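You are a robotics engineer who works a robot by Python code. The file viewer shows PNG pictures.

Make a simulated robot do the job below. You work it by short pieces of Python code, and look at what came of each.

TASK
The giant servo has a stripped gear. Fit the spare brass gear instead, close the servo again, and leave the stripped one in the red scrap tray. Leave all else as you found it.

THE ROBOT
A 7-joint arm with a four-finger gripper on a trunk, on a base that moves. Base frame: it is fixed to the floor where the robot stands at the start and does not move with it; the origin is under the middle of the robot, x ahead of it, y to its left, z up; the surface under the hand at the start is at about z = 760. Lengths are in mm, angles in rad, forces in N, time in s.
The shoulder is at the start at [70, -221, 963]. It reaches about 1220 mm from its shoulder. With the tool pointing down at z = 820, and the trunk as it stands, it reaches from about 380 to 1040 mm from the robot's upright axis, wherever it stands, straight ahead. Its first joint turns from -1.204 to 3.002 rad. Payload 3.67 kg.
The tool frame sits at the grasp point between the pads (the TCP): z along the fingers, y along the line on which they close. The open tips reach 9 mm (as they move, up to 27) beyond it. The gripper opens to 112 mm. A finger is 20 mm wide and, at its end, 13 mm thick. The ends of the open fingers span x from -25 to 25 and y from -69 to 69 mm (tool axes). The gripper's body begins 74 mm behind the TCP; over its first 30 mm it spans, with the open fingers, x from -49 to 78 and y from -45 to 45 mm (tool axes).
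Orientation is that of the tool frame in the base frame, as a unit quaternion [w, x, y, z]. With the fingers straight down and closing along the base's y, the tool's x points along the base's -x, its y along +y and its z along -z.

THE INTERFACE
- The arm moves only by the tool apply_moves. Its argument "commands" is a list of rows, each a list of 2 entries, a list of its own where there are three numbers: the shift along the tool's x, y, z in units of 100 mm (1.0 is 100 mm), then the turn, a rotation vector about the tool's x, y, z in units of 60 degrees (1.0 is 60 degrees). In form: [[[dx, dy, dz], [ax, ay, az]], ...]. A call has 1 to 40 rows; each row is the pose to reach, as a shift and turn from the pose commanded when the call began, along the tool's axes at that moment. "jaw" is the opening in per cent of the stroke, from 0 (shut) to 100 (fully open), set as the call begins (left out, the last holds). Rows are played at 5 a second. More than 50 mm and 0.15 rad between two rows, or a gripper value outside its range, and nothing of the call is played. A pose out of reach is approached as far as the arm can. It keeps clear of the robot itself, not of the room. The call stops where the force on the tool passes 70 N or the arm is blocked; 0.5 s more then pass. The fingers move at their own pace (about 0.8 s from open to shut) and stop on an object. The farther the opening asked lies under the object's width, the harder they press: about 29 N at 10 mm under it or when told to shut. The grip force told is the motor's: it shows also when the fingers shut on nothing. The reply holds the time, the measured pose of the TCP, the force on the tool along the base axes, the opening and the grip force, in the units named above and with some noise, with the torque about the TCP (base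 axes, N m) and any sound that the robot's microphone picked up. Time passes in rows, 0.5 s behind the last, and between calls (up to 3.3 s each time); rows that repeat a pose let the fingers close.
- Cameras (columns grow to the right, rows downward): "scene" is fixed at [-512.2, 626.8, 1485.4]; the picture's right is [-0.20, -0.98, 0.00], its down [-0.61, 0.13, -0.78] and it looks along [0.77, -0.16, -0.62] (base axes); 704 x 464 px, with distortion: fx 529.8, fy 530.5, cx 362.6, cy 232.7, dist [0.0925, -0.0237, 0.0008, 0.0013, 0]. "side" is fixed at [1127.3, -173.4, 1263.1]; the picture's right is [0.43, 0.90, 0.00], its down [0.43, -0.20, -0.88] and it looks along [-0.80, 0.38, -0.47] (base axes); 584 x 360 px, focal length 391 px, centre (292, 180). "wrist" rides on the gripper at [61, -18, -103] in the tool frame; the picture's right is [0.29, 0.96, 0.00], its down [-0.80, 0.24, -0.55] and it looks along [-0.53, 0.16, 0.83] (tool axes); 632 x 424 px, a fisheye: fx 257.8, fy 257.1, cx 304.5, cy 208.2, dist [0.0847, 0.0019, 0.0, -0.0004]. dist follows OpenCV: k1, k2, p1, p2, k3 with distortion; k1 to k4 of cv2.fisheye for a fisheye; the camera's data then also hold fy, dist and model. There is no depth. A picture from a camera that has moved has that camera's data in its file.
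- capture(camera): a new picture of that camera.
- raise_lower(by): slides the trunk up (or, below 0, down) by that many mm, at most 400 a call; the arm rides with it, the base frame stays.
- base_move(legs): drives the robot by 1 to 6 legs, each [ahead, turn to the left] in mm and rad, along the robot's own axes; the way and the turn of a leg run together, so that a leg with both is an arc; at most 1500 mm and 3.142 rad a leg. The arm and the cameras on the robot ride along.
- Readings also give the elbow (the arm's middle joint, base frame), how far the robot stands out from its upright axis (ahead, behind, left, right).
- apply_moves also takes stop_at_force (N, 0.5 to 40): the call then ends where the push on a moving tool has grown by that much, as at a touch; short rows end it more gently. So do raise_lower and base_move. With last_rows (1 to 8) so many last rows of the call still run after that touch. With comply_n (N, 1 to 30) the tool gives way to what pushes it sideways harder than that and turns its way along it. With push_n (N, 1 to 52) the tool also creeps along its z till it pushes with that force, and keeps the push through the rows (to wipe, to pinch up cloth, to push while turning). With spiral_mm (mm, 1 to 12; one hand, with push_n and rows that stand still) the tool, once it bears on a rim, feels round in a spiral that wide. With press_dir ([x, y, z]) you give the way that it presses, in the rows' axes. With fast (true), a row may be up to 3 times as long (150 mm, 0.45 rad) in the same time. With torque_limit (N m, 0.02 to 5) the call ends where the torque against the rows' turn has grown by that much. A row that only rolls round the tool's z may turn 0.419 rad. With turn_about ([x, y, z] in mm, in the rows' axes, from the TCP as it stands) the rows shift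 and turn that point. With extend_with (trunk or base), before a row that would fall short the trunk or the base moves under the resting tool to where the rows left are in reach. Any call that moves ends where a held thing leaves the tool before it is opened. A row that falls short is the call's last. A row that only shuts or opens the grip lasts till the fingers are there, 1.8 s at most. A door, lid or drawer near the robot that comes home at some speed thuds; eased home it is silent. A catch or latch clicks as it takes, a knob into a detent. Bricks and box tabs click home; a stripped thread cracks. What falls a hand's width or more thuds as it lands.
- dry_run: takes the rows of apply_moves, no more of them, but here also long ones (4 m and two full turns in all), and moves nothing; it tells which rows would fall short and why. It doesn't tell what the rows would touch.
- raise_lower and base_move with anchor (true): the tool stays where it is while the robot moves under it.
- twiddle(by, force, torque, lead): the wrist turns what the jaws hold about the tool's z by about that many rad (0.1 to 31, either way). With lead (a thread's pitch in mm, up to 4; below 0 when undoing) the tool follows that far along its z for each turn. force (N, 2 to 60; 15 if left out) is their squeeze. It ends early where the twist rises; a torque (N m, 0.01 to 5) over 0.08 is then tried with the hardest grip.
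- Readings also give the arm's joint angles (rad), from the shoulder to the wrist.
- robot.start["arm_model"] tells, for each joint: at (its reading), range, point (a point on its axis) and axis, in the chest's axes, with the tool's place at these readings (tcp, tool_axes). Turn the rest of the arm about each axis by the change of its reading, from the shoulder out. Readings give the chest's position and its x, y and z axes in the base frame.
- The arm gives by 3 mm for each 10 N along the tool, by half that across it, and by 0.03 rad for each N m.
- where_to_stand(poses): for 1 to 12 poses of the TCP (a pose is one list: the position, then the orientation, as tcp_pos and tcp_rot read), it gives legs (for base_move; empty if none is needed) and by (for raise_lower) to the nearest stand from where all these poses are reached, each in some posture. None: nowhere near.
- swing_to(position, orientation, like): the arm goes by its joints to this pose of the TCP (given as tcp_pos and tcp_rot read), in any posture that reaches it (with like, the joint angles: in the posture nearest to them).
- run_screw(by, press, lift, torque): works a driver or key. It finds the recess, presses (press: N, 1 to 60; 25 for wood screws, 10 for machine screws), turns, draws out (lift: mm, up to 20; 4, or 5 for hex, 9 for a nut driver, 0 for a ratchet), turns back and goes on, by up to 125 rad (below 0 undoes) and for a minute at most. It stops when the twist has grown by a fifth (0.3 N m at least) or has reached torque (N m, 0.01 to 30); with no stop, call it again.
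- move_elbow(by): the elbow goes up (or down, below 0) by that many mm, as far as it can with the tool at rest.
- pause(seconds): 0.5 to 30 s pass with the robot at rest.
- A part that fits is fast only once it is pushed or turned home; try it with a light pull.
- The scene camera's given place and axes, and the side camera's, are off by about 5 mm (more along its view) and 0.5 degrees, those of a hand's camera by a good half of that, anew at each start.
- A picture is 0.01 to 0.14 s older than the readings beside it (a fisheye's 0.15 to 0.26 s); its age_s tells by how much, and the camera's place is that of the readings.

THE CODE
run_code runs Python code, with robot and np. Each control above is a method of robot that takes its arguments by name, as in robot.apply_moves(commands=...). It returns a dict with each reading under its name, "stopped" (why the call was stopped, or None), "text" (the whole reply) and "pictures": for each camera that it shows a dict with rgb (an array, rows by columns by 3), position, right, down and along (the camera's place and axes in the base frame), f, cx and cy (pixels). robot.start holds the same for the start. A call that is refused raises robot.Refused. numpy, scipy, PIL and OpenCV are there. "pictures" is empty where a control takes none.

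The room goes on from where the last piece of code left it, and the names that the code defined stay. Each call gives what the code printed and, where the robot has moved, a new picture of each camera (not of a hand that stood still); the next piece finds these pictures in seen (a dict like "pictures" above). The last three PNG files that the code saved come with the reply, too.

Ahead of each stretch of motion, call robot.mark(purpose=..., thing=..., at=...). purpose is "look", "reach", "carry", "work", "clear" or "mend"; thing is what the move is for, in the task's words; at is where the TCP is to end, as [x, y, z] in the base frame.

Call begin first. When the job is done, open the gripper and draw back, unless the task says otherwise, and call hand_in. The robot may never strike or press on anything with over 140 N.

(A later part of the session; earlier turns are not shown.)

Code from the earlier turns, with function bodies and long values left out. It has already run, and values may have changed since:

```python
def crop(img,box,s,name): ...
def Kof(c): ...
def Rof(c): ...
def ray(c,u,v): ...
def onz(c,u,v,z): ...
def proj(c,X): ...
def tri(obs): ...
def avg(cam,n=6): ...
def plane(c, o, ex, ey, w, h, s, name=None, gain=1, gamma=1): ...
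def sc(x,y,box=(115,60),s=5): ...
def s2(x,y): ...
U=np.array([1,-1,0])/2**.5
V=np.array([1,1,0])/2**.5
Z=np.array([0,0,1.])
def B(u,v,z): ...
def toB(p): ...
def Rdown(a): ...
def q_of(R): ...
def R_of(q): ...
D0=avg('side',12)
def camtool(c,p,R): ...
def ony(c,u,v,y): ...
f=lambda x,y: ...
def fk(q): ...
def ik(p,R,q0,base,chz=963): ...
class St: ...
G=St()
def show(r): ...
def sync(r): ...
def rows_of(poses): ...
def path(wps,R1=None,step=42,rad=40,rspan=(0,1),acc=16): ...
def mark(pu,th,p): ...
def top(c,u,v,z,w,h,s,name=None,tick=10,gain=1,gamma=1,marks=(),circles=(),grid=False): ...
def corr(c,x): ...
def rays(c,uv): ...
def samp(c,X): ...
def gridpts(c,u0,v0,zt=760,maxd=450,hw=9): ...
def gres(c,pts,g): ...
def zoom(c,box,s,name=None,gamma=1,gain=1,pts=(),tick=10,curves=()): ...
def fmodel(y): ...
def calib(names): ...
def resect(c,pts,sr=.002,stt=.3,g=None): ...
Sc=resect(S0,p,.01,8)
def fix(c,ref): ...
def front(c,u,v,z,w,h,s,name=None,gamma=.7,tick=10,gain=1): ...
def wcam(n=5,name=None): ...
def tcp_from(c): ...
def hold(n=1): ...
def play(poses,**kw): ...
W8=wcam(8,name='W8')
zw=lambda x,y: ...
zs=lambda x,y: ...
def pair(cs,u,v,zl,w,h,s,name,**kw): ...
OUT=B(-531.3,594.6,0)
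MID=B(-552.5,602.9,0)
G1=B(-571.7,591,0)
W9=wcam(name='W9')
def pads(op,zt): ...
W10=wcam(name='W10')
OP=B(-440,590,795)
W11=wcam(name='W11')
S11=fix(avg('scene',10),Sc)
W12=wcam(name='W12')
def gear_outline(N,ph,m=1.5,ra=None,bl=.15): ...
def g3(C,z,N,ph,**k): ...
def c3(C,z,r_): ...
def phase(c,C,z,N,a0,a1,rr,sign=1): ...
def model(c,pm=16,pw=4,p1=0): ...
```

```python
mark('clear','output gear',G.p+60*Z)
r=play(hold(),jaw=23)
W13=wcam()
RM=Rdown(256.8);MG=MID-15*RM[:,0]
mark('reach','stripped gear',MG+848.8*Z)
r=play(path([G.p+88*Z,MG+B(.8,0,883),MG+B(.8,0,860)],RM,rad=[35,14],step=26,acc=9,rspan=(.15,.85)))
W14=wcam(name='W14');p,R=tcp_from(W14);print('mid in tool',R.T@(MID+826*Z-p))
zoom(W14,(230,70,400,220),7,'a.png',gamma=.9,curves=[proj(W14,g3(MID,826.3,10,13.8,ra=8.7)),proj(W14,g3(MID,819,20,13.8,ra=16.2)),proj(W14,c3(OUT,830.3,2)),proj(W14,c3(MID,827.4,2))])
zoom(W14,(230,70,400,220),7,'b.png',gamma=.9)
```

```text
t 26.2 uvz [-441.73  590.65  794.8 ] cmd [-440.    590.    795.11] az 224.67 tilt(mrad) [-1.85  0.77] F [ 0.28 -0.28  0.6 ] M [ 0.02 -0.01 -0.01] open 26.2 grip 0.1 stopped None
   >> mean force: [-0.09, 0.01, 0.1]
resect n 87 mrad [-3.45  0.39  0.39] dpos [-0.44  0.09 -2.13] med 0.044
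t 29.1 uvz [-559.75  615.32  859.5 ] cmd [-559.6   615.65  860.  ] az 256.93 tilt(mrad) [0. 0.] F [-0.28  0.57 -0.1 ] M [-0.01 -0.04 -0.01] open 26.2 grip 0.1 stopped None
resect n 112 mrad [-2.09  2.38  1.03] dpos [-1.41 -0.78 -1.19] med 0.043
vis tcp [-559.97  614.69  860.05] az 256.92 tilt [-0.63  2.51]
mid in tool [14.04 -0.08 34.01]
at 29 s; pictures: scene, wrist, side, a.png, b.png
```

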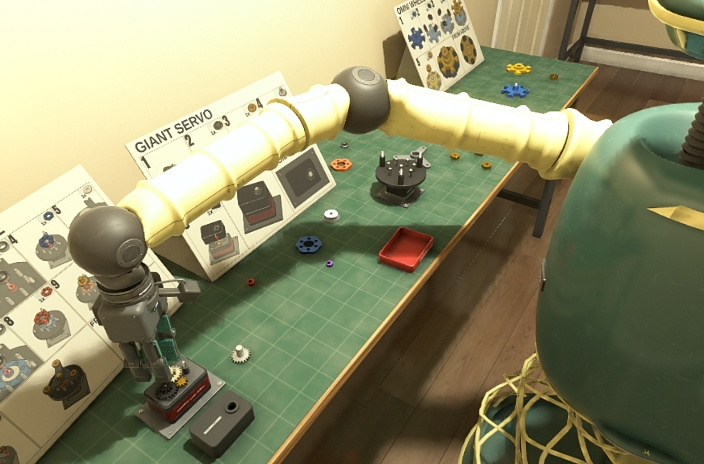

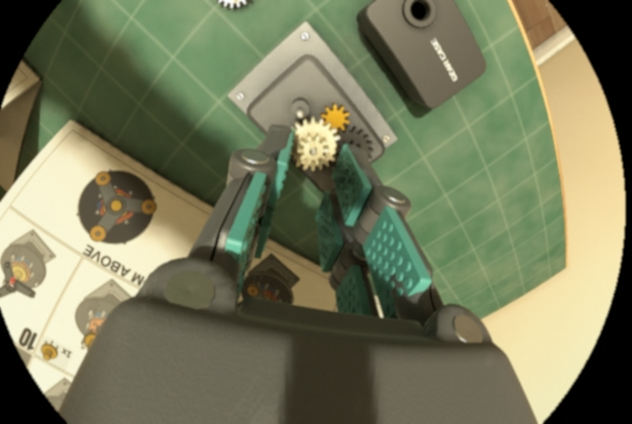

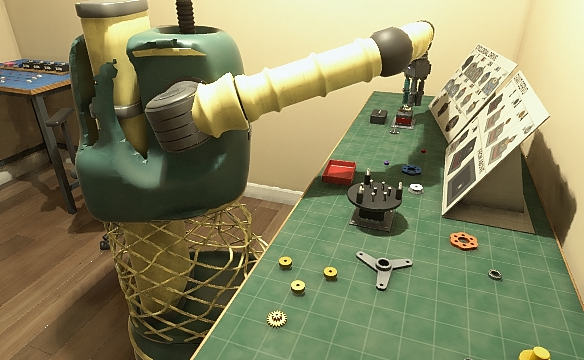

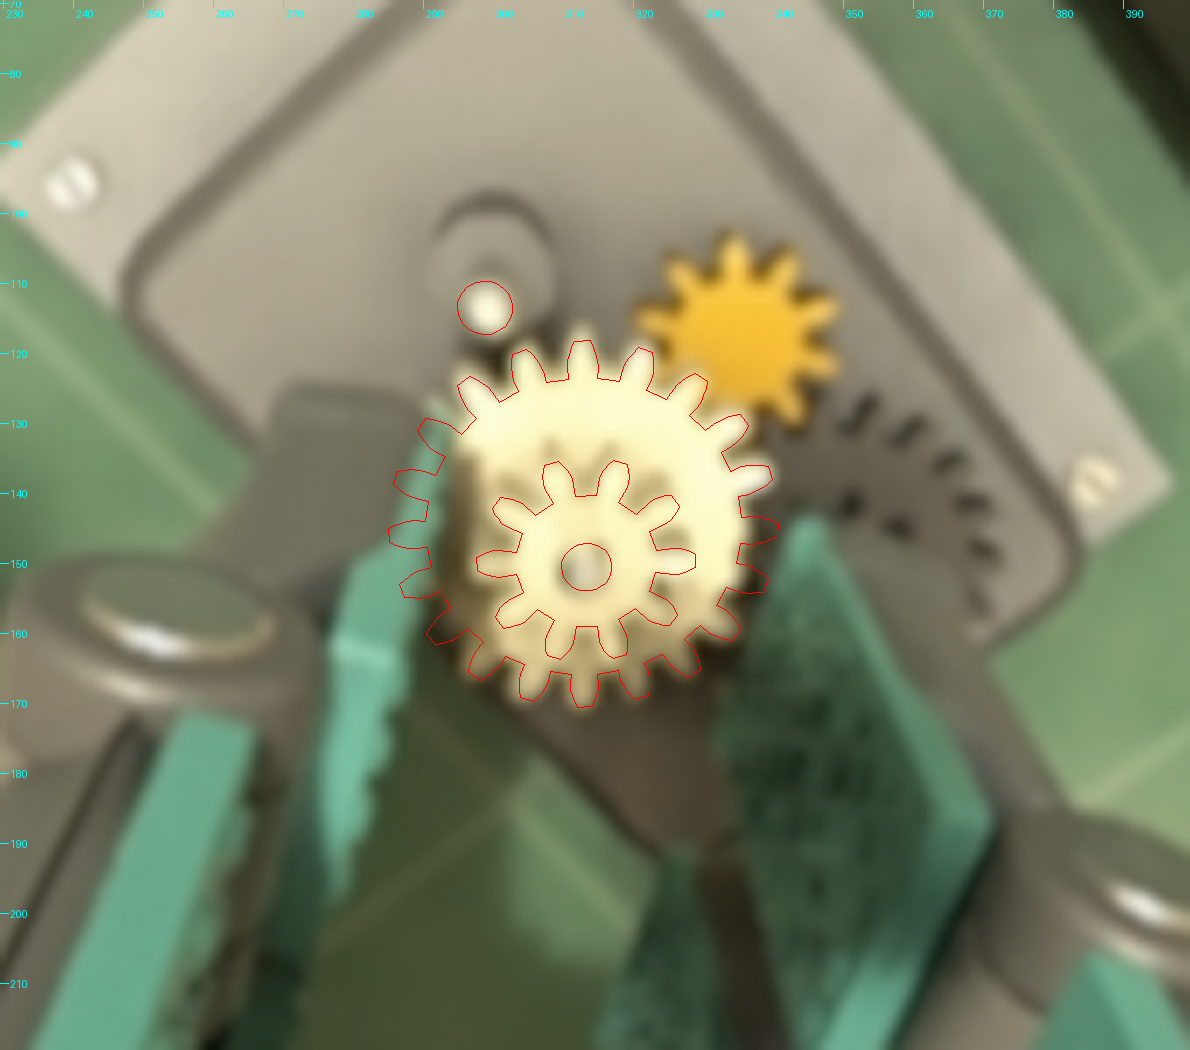

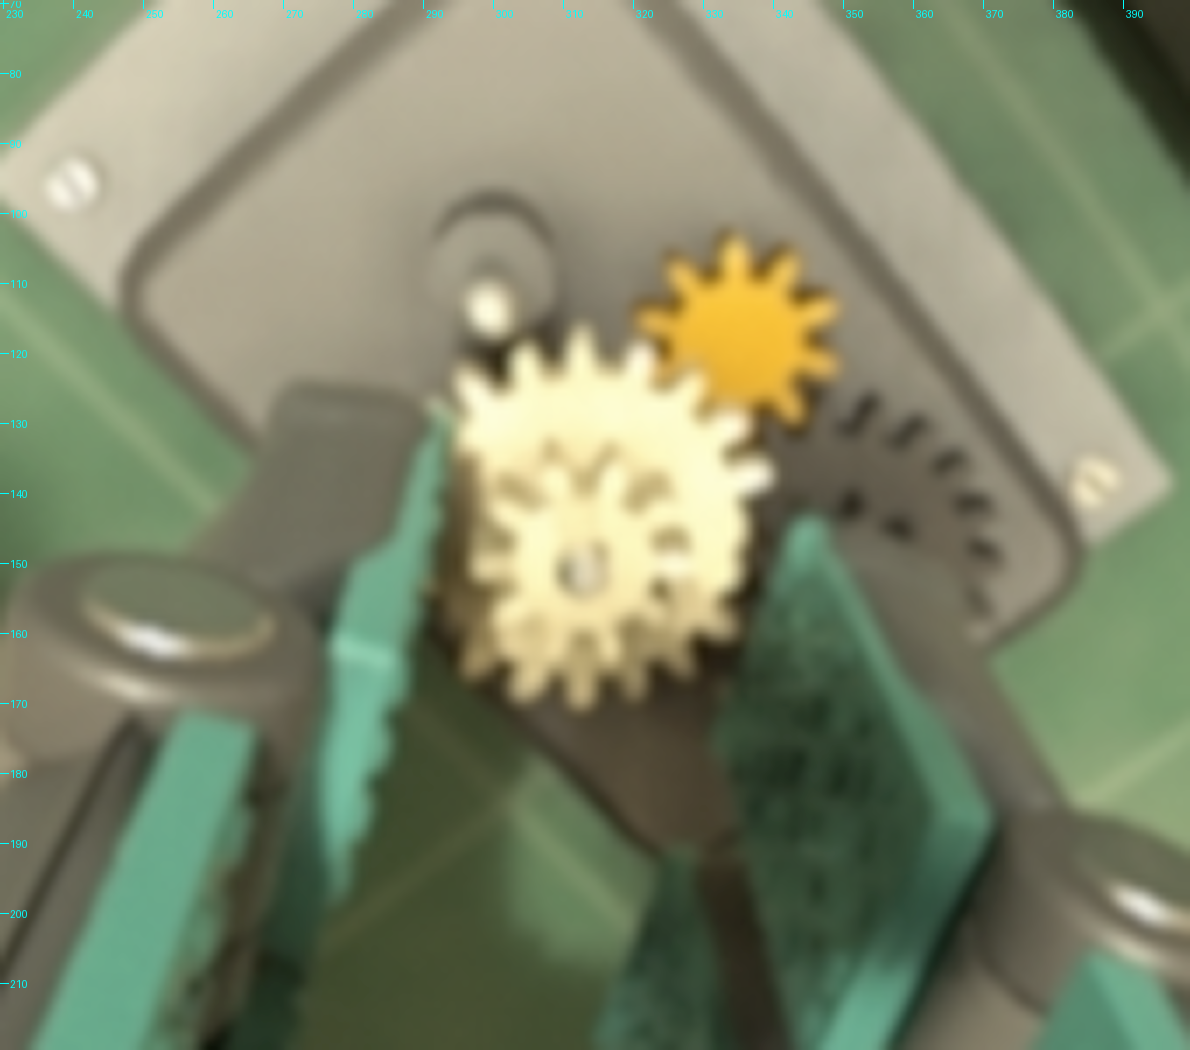

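```python
r=play(path([G.p-.6*RM[:,0]-11.4*Z],step=3.5,acc=3),stop_at_force=3)
if not r['stopped']:
    W15=wcam();p,R=tcp_from(W15);print('mid in tool',R.T@(MID+826*Z-p))
    r=play(hold(),jaw=7)
W16=wcam(8,name='W16');MID_HOME=p,R=tcp_from(W16);MID_CMD=G.p.copy();print('mid in tool',R.T@(MID+826*Z-p))
zoom(W16,(230,70,400,220),7,'a.png',gamma=.9)
zoom(avg('scene'),(130,320,230,425),10,'b.png',gamma=.7)
```

```text
t 30.2 uvz [-560.17  616.46  851.1 ] cmd [-559.92  616.16  848.6 ] az 256.93 tilt(mrad) [0. 0.] F [0.57 0.14 0.7 ] M [-0.05  0.02  0.01] open 26.2 grip 0.1 stopped None
resect n 95 mrad [-3.2   1.47  2.49] dpos [-0.51 -0.41  2.23] med 0.04
vis tcp [-560.06  615.87  852.98] az 256.9 tilt [-2.11  3.39]
mid in tool [15.11  0.43 26.92]
t 31.0 uvz [-560.45  616.31  851.  ] cmd [-559.92  616.16  848.6 ] az 256.93 tilt(mrad) [0. 0.] F [ 0.99 -0.85 -0.3 ] M [0.01 0.04 0.01] open 17.3 grip 22.7 stopped None
   >> mean force: [-0.61, -0.47, 0.52]
resect n 113 mrad [-3.72  0.18  2.28] dpos [-0.97  1.03 -1.04] med 0.041
vis tcp [-560.35  615.04  850.5 ] az 256.9 tilt [-1.89  3.38]
mid in tool [14.55 -0.25 24.45]
at 31 s; pictures: scene, wrist, side, a.png, b.png
```

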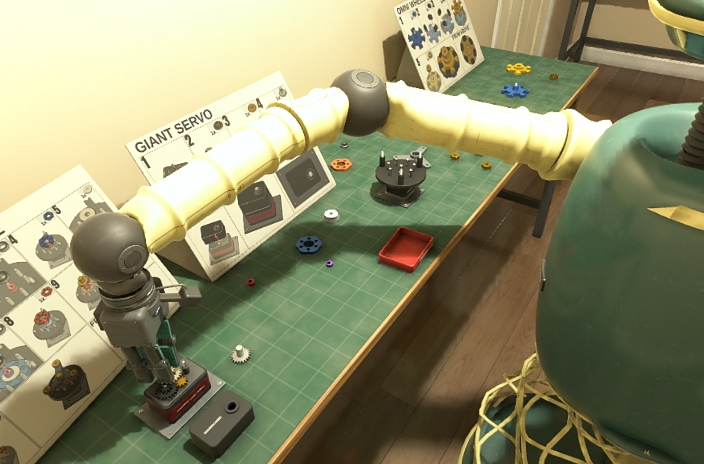

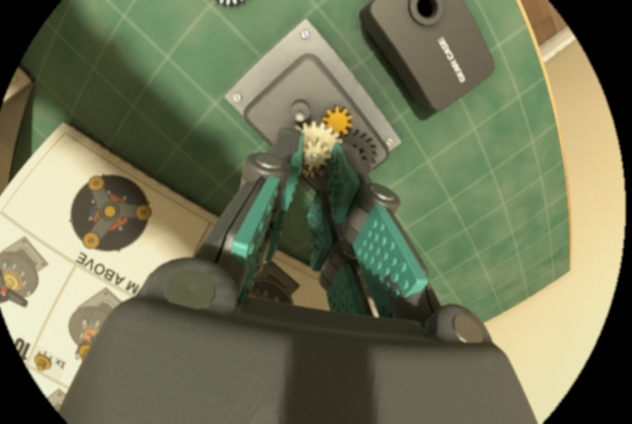

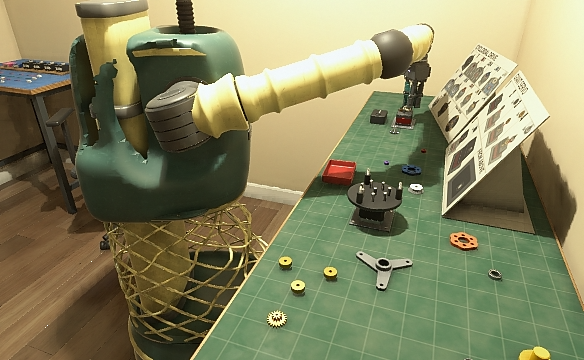

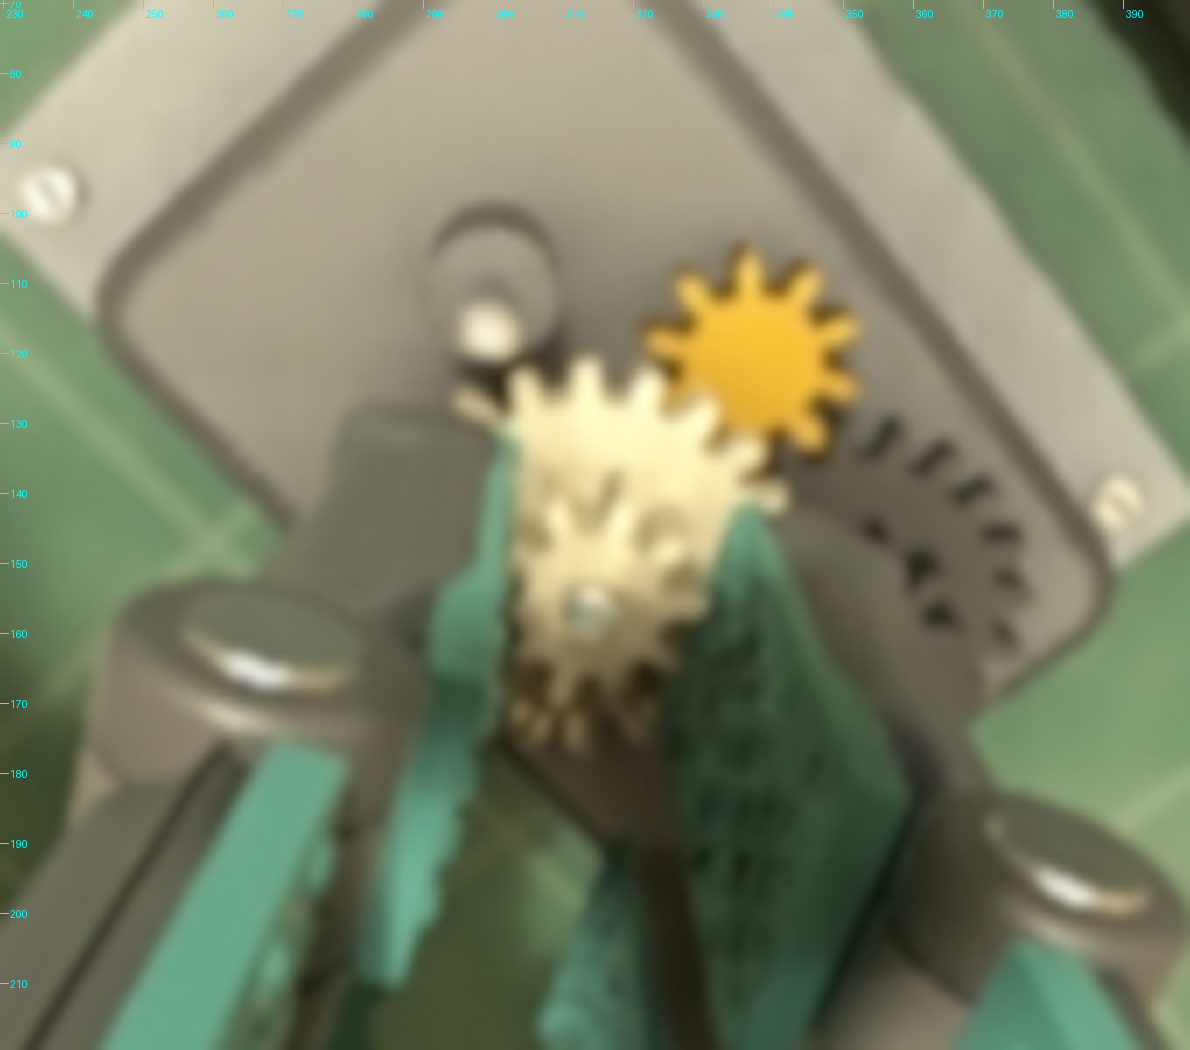

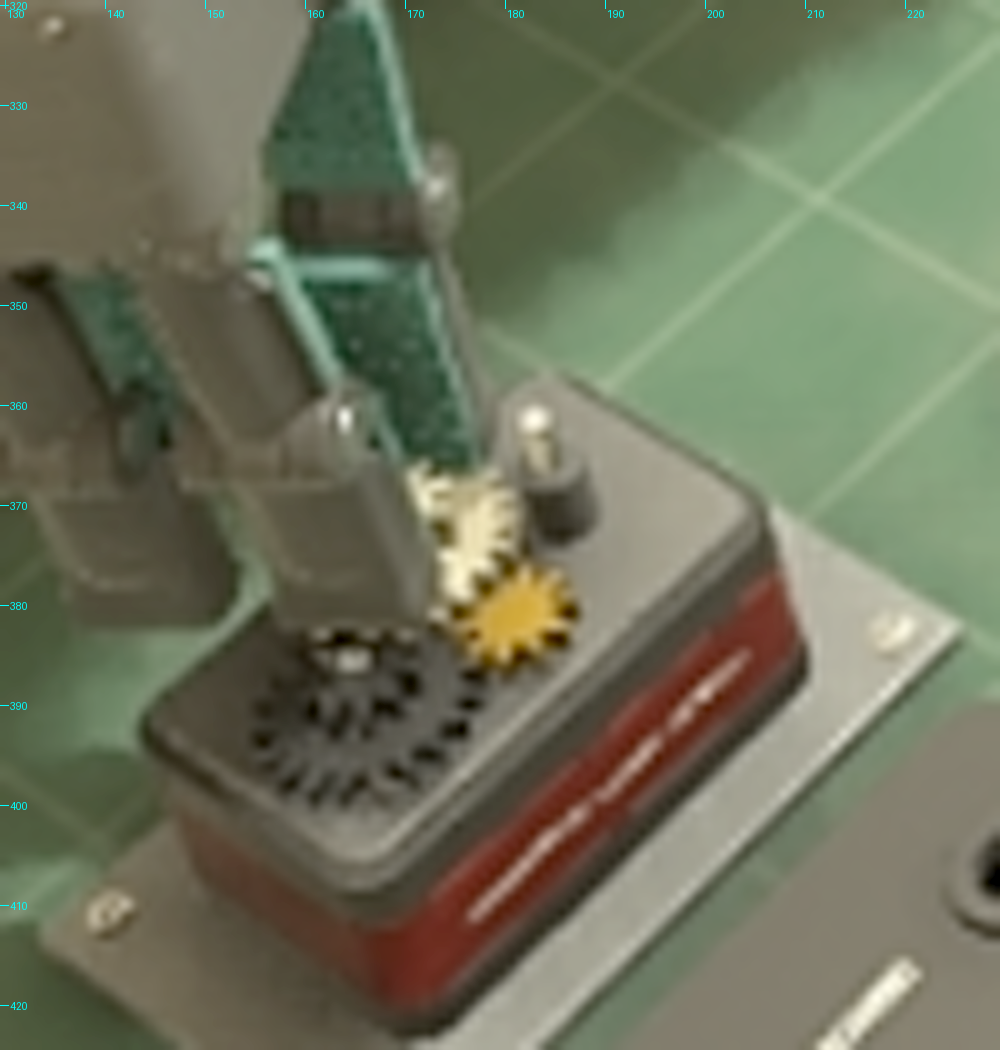

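```python
TR=onz(Sc,406,247,771);print('tray',toB(TR))
mark('carry','stripped gear',TR*[1,1,0]+802*Z)
r=play(path([G.p+B(0,-.5,32)],step=5,acc=3),stop_at_force=8)
W17=wcam(name='W17');tcp_from(W17);S17=fix(avg('scene',10),Sc)
zoom(W17,(230,70,400,220),7,'a.png',gamma=.9)
zoom(S17,(130,320,230,425),10,'b.png',gamma=.7)
top(S17,50,520,758.1,400,260,3,'c.png',tick=50,grid=True)
for l in G.log: print(l['time_s'],l['chest position'],l['joint angles'],l['tcp_pos'][2])
```

```text
tray [-44.34 472.2  771.  ]
t 33.3 uvz [-560.59  614.76  883.  ] cmd [-559.92  615.66  880.6 ] az 256.93 tilt(mrad) [0. 0.] F [-0.   -0.28 -0.5 ] M [-0.01  0.02  0.01] open 17.3 grip 22.9 stopped None
resect n 112 mrad [-3.43  1.15 -0.38] dpos [-1.16  0.43 -0.75] med 0.04
vis tcp [-560.68  615.03  881.75] az 256.9 tilt [-2.4   4.31]
5.9 [0.1, 0.6, 963.7] [1.937, -0.131, 1.37, 1.187, 2.005, 1.492, -1.557] 894.4
7.4 [0.1, 0.6, 963.7] [1.873, -0.148, 1.33, 1.166, 1.958, 1.436, -1.56] 837.0
7.9 [0.1, 0.6, 963.7] [1.874, -0.147, 1.33, 1.169, 1.958, 1.436, -1.559] 834.7
9.4 [0.1, 0.7, 963.7] [1.887, -0.15, 1.342, 1.155, 1.967, 1.456, -1.566] 851.1
12.3 [0.2, 0.5, 963.6] [1.878, -0.169, 1.319, 1.347, 1.941, 1.354, -1.374] 797.2
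13.8 [0.1, 0.6, 963.6] [1.873, -0.171, 1.314, 1.351, 1.934, 1.347, -1.37] 790.4
14.4 [0.1, 0.6, 963.6] [1.871, -0.171, 1.314, 1.349, 1.934, 1.349, -1.37] 790.2
16.6 [0.2, 0.7, 963.6] [1.911, -0.11, 1.37, 1.19, 1.974, 1.485, -1.564] 880.1
18.1 [0.1, 0.6, 963.6] [1.888, -0.105, 1.354, 1.194, 1.957, 1.466, -1.569] 857.7
18.6 [0.2, 0.6, 963.6] [1.888, -0.101, 1.354, 1.199, 1.957, 1.464, -1.567] 858.0
19.4 [0.2, 0.8, 963.6] [1.888, -0.101, 1.354, 1.199, 1.955, 1.463, -1.566] 857.9
21.8 [0.3, 0.7, 963.6] [1.922, -0.103, 1.381, 1.173, 1.979, 1.506, -1.581] 896.5
24.1 [0.3, 0.6, 964.0] [1.883, 0.075, 1.302, 1.517, 1.902, 1.356, -1.449] 803.5
25.6 [0.2, 0.6, 964.0] [1.878, 0.073, 1.297, 1.517, 1.897, 1.349, -1.447] 795.1
26.2 [0.2, 0.6, 964.0] [1.876, 0.073, 1.297, 1.517, 1.897, 1.349, -1.447] 794.8
29.1 [0.2, 0.6, 964.0] [1.845, -0.162, 1.405, 1.08, 1.906, 1.52, -2.162] 859.5
30.2 [0.1, 0.7, 964.0] [1.834, -0.162, 1.4, 1.084, 1.901, 1.51, -2.161] 851.1
31.0 [0.1, 0.6, 964.0] [1.834, -0.162, 1.4, 1.086, 1.901, 1.51, -2.161] 851.0
33.3 [0.1, 0.7, 964.0] [1.862, -0.166, 1.421, 1.065, 1.916, 1.543, -2.171] 883.0
at 33 s; pictures: scene, wrist, side, a.png, b.png, c.png
```

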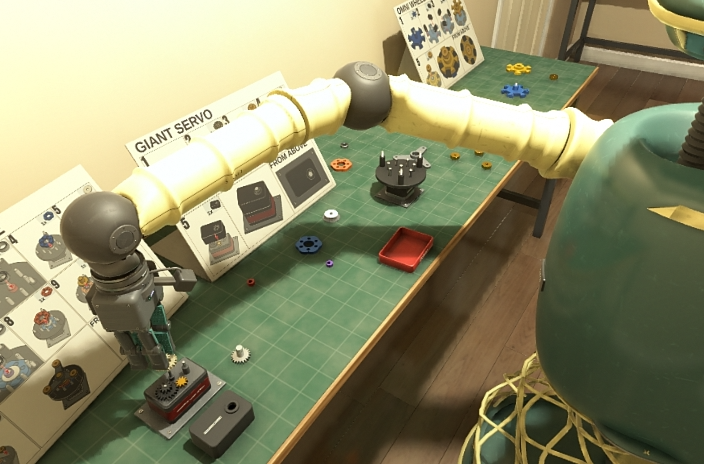

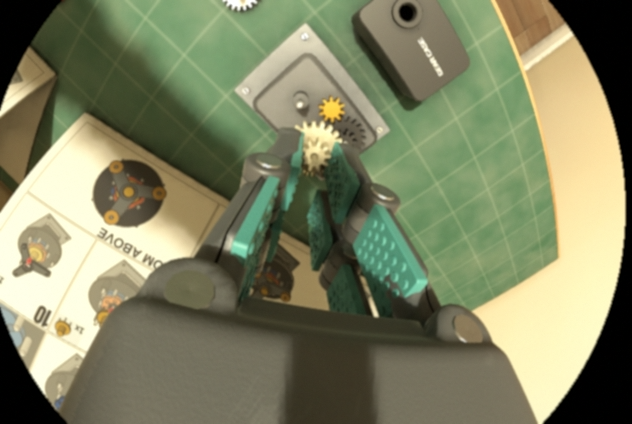

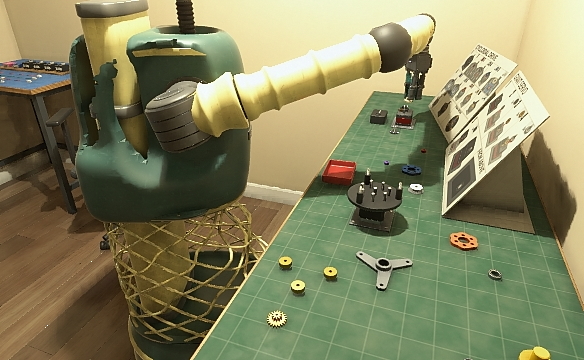

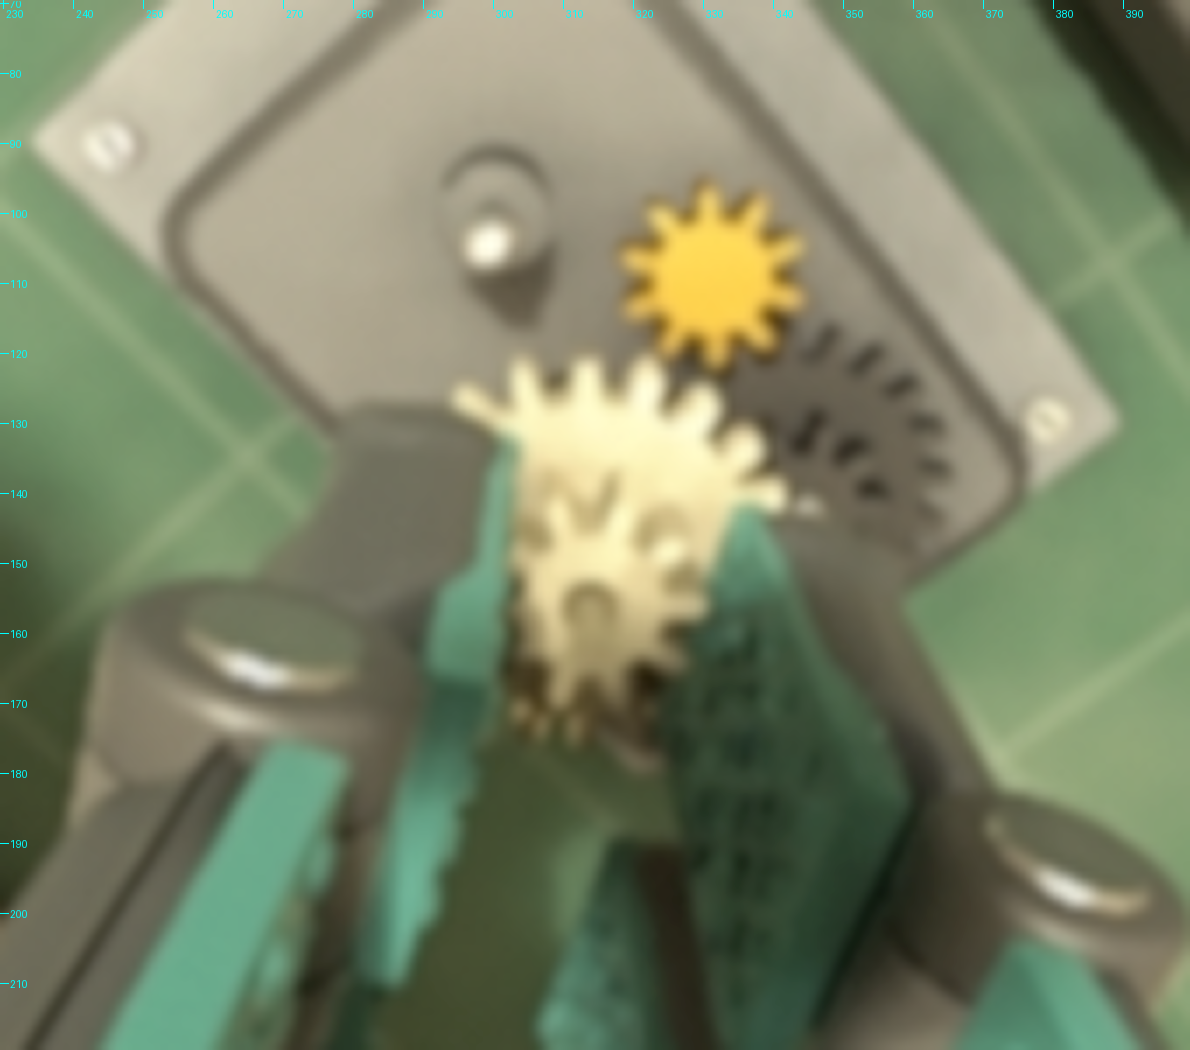

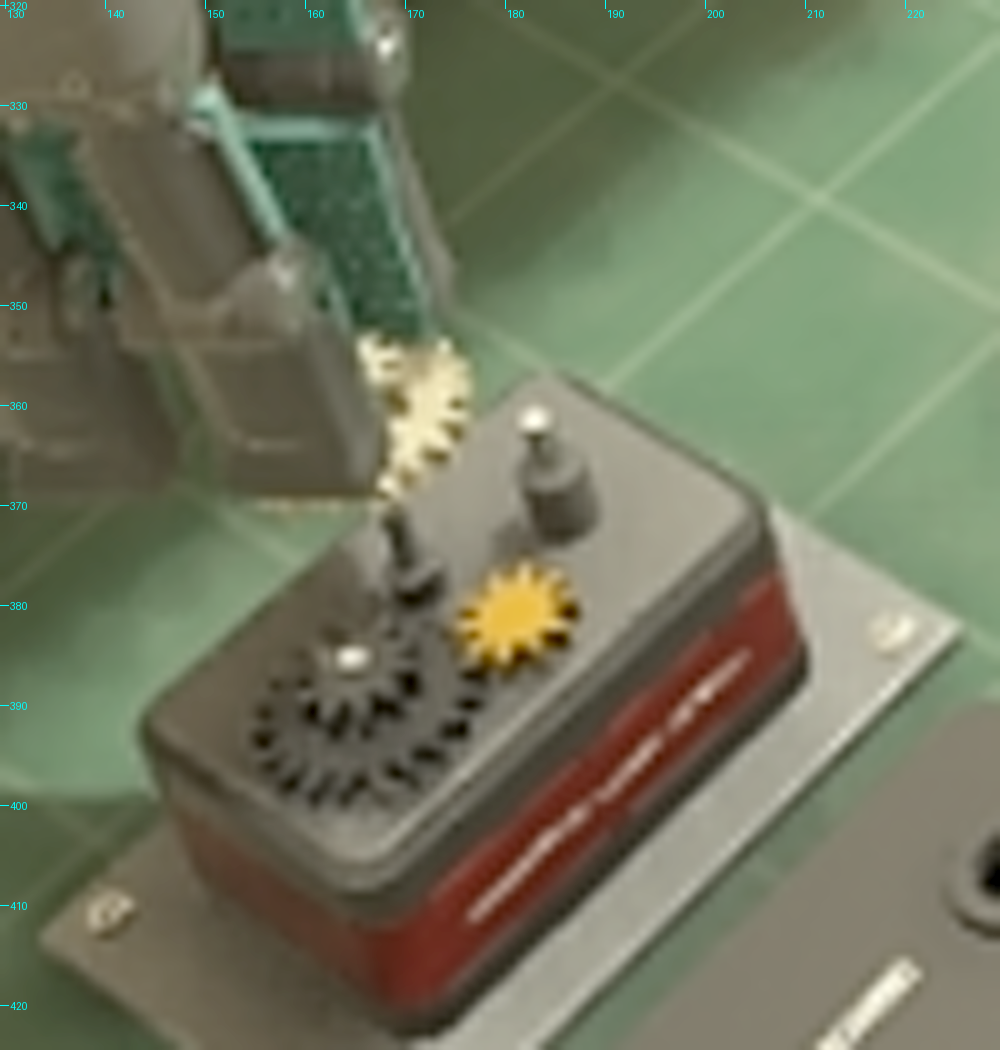

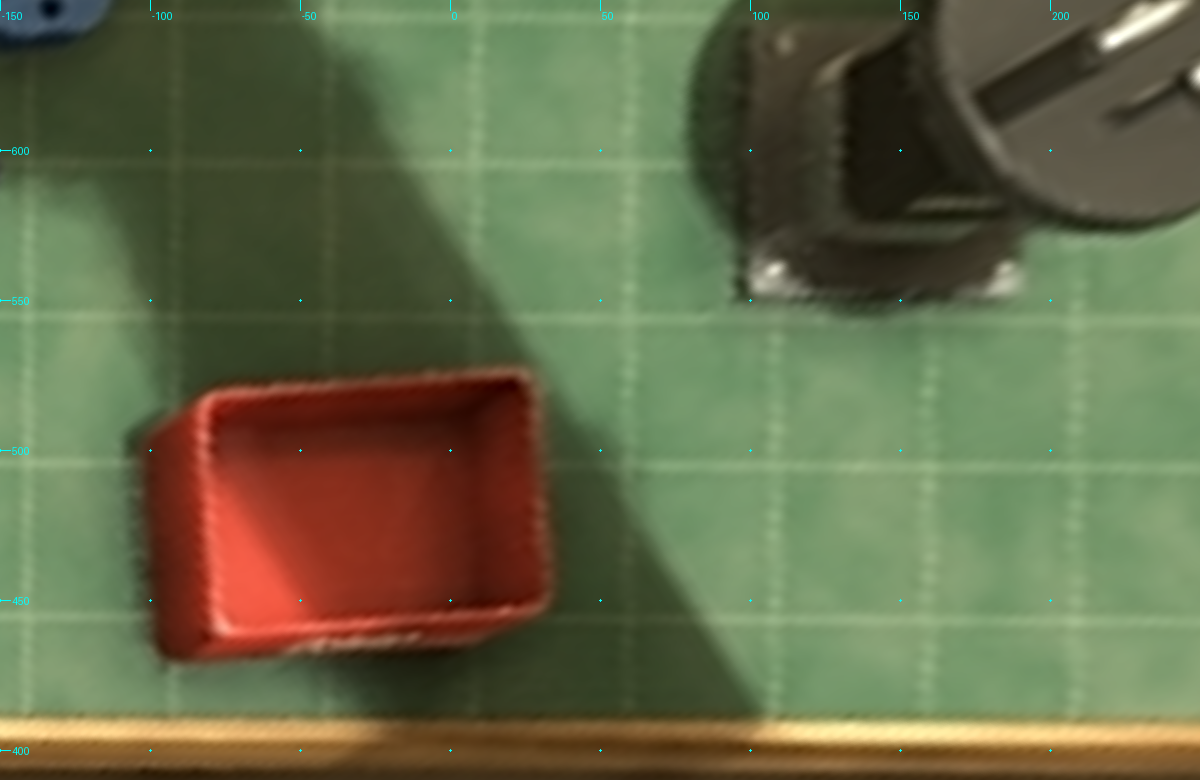

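```python
TP=B(-46,476,798);RT=Rdown(228.5)
ps=path([B(-480,594,890),TP+68*Z,TP+26*Z],RT,rad=[30,40],step=44,acc=12,rspan=(.1,.85))
d=robot.dry_run(commands=rows_of(ps+[(TP,RT)]));print(d['text'])
if 'every row' in d['text']:
    mark('carry','stripped gear',TP)
    r=play(ps);print(r['joint angles'],r['elbow'])
    W18=wcam(name='W18');tcp_from(W18);S18=fix(avg('scene',10),Sc)
    top(W18,-46,472,778,160,130,6,'a.png',grid=True)
    zoom(S18,(130,335,230,440),10,'b.png',gamma=.6)
```

```text
every row is in reach
t 37.2 uvz [-46.74 476.66 826.1 ] cmd [-46. 476. 824.] az 228.57 tilt(mrad) [ 1.16 -2.58] F [ 0.14  0.99 -0.2 ] M [-0.01 -0.01  0.02] open 17.3 grip 23.4 stopped None
[2.054, 0.82, 1.274, 2.424, 1.841, 1.374, -1.354] [700.3, 108.7, 1131.2]
resect n 92 mrad [-1.38  1.41  1.51] dpos [-1.95  0.13 -1.42] med 0.031
vis tcp [-45.68 476.87 825.29] az 228.61 tilt [-0.31 -1.71]
at 37 s; pictures: scene, wrist, side, a.png, b.png
```

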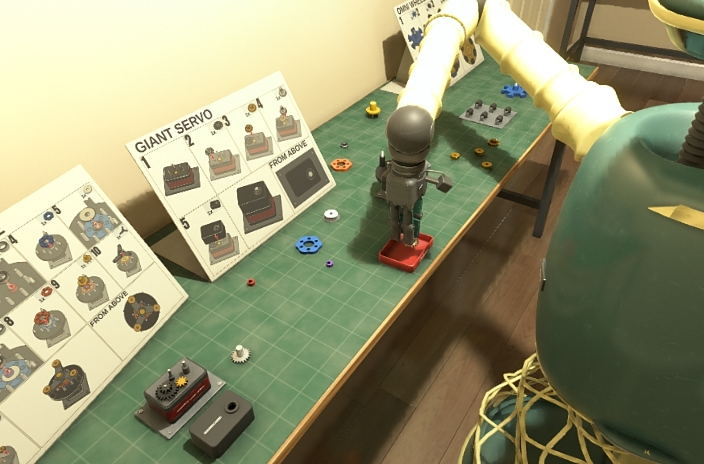

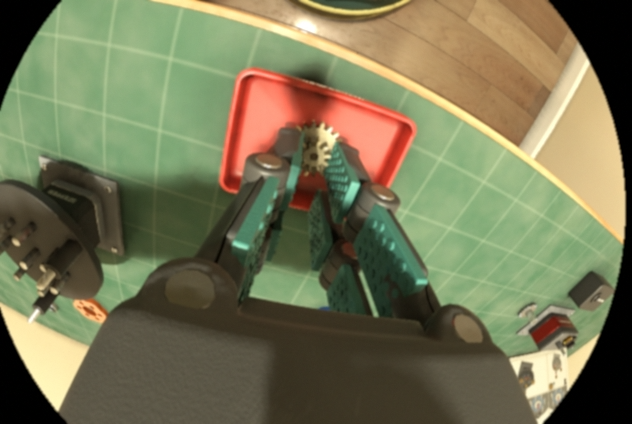

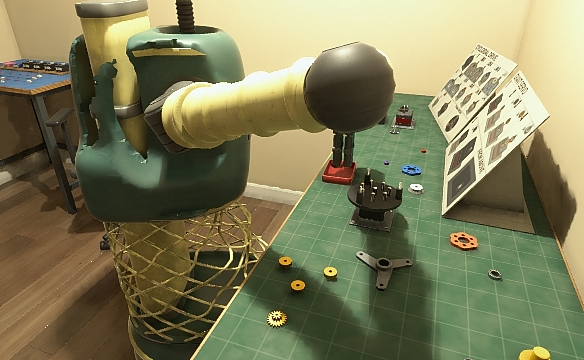

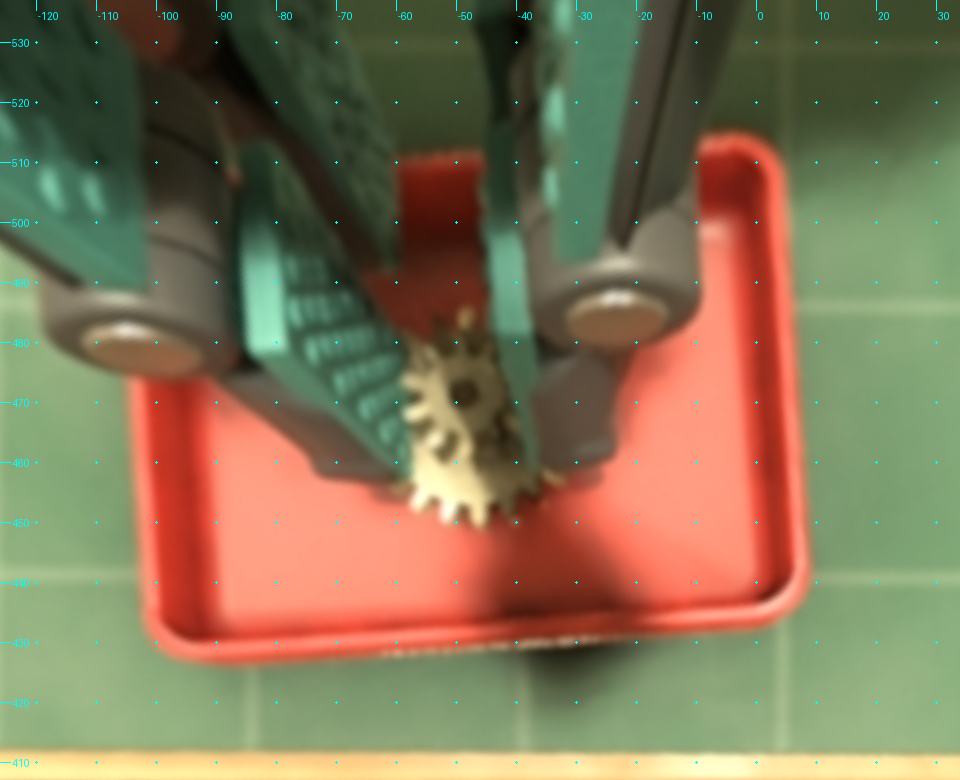

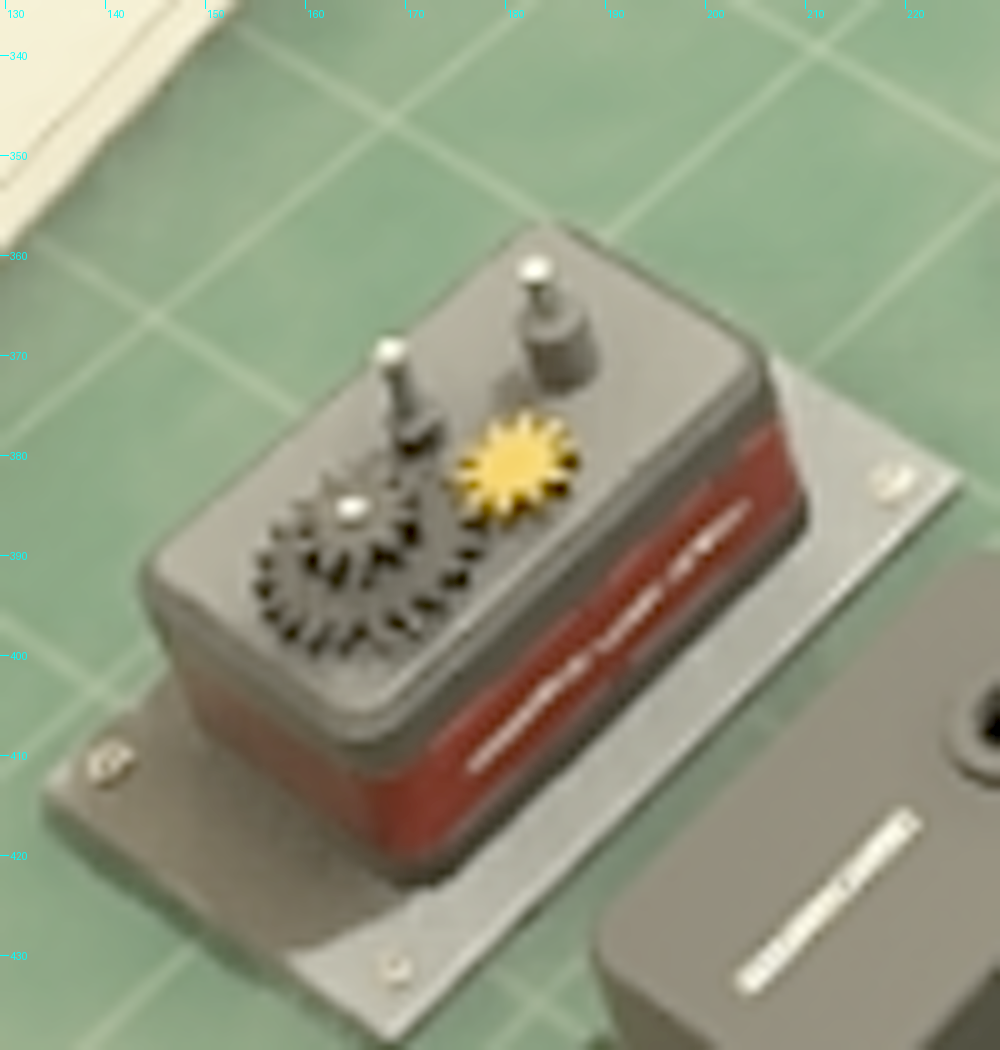

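```python
TP=B(-47,473.5,798)
r=play([(TP+dz*Z,RT) for dz in (22,17,12,7,4,2,0,-2,-4,-6)],stop_at_force=2.5)
W19=wcam();tcp_from(W19)
p=gridpts(D0,12,-7,maxd=1100);Dc=resect(D0,p,.01,8)
p=gridpts(Dc,8.5,-6,758.1,maxd=1500);Dc=resect(D0,p,.01,8)
pair([Dc,Sc],493,498,[764.3,771.5],50,50,11,'a.png',gamma=1.)
zoom(W19,(230,70,400,220),6,'b.png',gamma=.9)
```

```text
t 39.5 uvz [-46.81 474.33 799.8 ] cmd [-47.  473.5 799.8] az 228.77 tilt(mrad) [ 0.46 -4.45] F [-0.07 -0.78  1.2 ] M [ 0.02  0.02 -0.01] open 17.3 grip 23.2 stopped stopped in row 9: the force on the tool changed by as much as was asked; the commanded pose now lies on the row's line, as far along as the tool got
resect n 86 mrad [-3.01  1.22  0.15] dpos [-0.62  1.37 -0.04] med 0.036
vis tcp [-45.86 475.02 799.2 ] az 228.62 tilt [-1.03 -1.47]
resect n 216 mrad [ 3.78 -3.63  0.51] dpos [ 0.71  3.69 -0.49] med 0.023
resect n 369 mrad [ 3.79 -3.66  0.53] dpos [ 0.76  3.73 -0.43] med 0.043
at 39 s; pictures: scene, wrist, side, a.png, b.png
```

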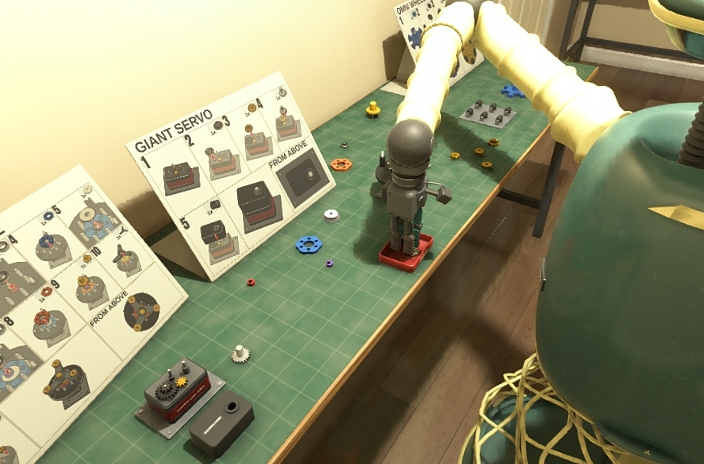

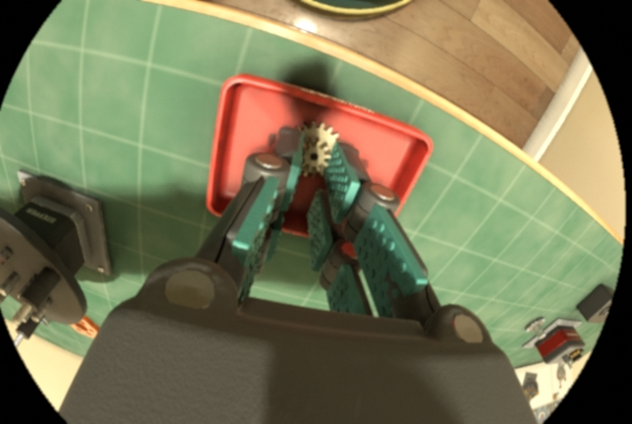

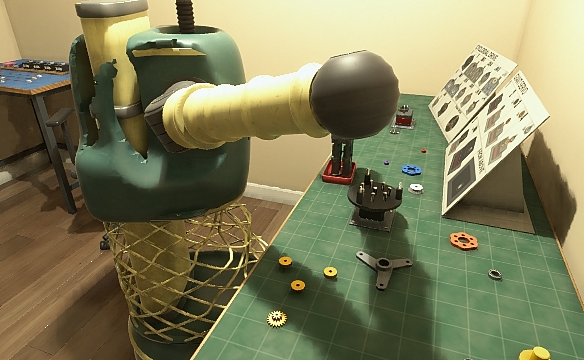

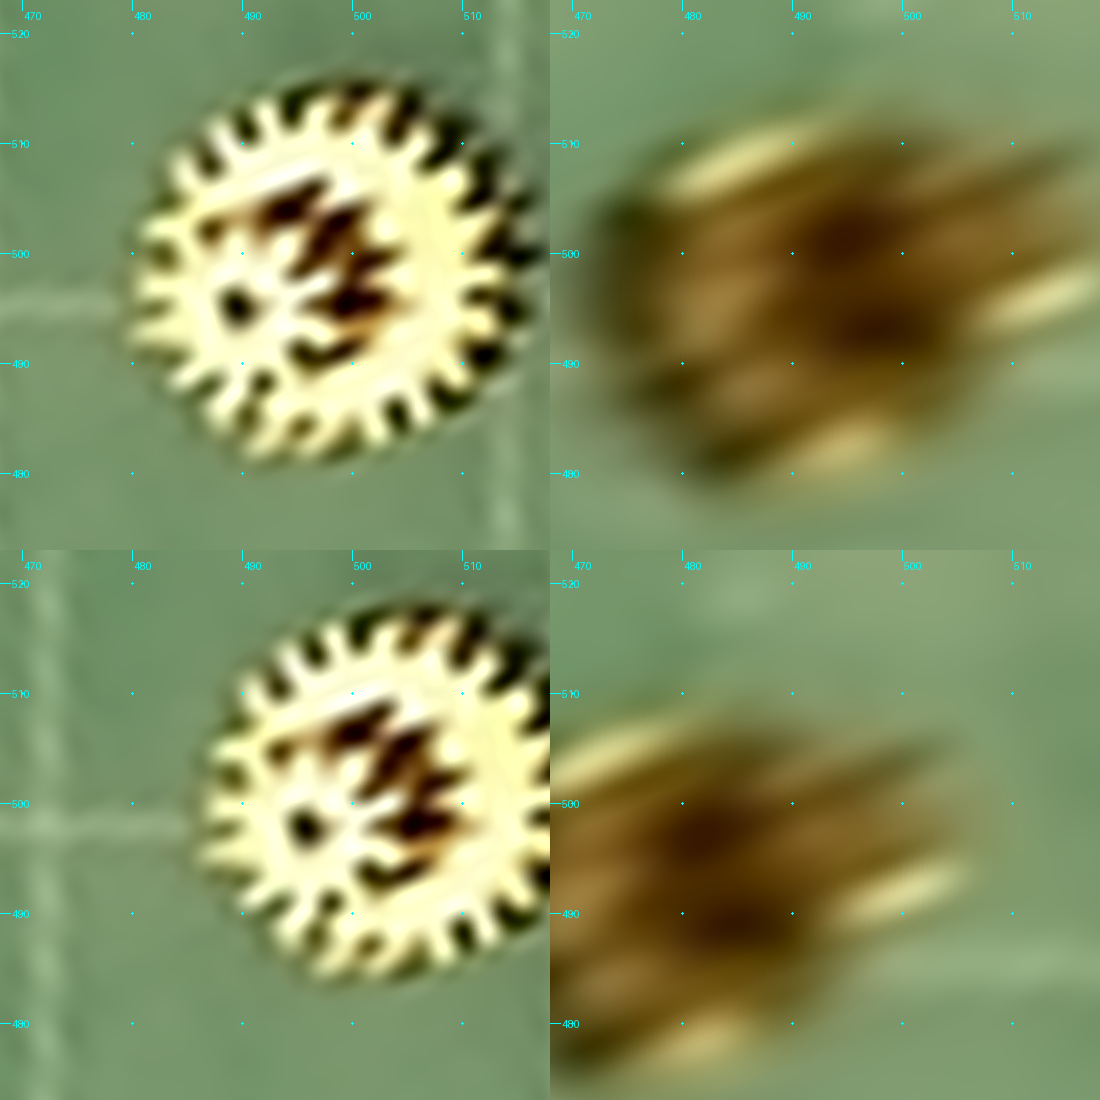

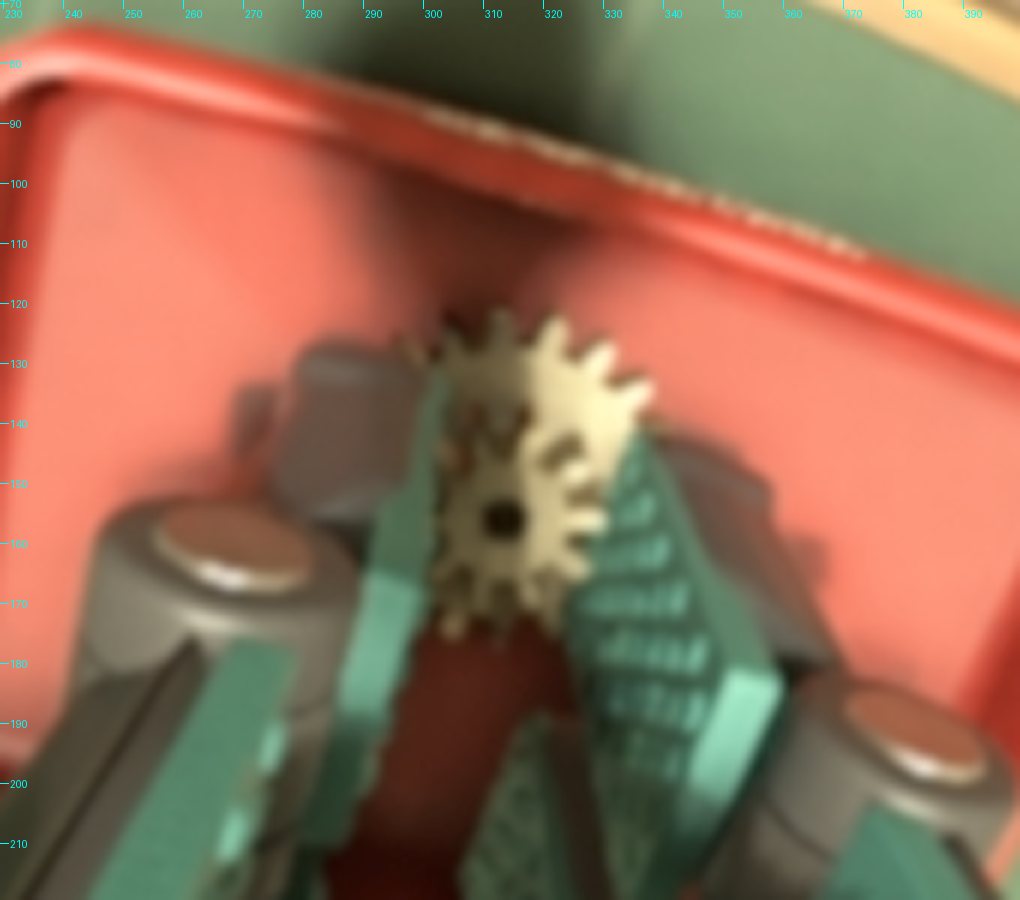

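```python
SP=B(495.8,497.7,0)
pw=phase(Dc,SP,764.2,20,0,360,[15,15.5]);pp=phase(Dc,SP,771.5,10,-90,130,[7,7.5,8]);print(pw,pp)
ph=min([pw[0],pw[0]+18],key=lambda a:abs((a-pp[0]+18)%36-18));ax=(ph+18+22)%36-22;print(ph,ax)
RS=Rdown(225+ax);SG=SP-15*RS[:,0]
ps=path([G.p+85*Z,SG+875*Z,SG+812*Z],RS,rad=[45,45],step=44,acc=12,rspan=(.15,.85))
d=robot.dry_run(commands=rows_of(ps+[(SG+790*Z,RS)]));print(d['text'])
mark('clear','stripped gear',G.p+60*Z)
r=play(hold(),jaw=25)
if 'every row' in d['text']:
    mark('reach','spare brass gear',SG+793*Z)
    r=play(ps);print(r['joint angles'],r['elbow'])
    W20=wcam(name='W20');p,R=tcp_from(W20);print('spare in tool',R.T@(SP+771*Z-p))
    pair([W20],495.8,497.7,[764.2,771.5],50,44,12,'a.png',gamma=1.,circles=[(495.8,497.7,2),(495.8,497.7,9),(495.8,497.7,16.5)])
```

```text
(np.float64(17.05), np.float64(5.6)) (np.float64(17.54), np.float64(30.0))
17.05 -0.9500000000000028
every row is in reach
t 40.0 uvz [-47.52 473.9  799.6 ] cmd [-47.  473.5 799.8] az 228.77 tilt(mrad) [-0.24 -6.32] F [ 0.35 -0.07  0.2 ] M [ 0.03 -0.    0.  ] open 28.0 grip 0.1 stopped None
   >> mean force: [-0.03, 0.12, 0.55]
t 42.1 uvz [138.1  489.67 883.5 ] cmd [496.05 512.7  812.  ] az 227.18 tilt(mrad) [-0.73 -1.86] F [ 0.35 -0.21 -0.6 ] M [ 0.01 -0.03 -0.03] open 28.0 grip 0.1 stopped None
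   >> out of reach, approached as far as the arm can: row 8 (row 8: joint 4 at its end (1 is at the shoulder); short by 11.0 mm and 0.0 rad)
[2.22, 1.321, 1.283, 2.51, 1.941, 1.648, -1.676] [731.7, -139.1, 1054.9]
resect n 113 mrad [-4.6   5.44  6.57] dpos [ 2.13  1.16 -0.19] med 0.056
vis tcp [141.28 489.46 882.72] az 227.14 tilt [-8.61  0.23]
spare in tool [   5.09 -355.52  108.66]
at 42 s; pictures: scene, wrist, side, a.png
```

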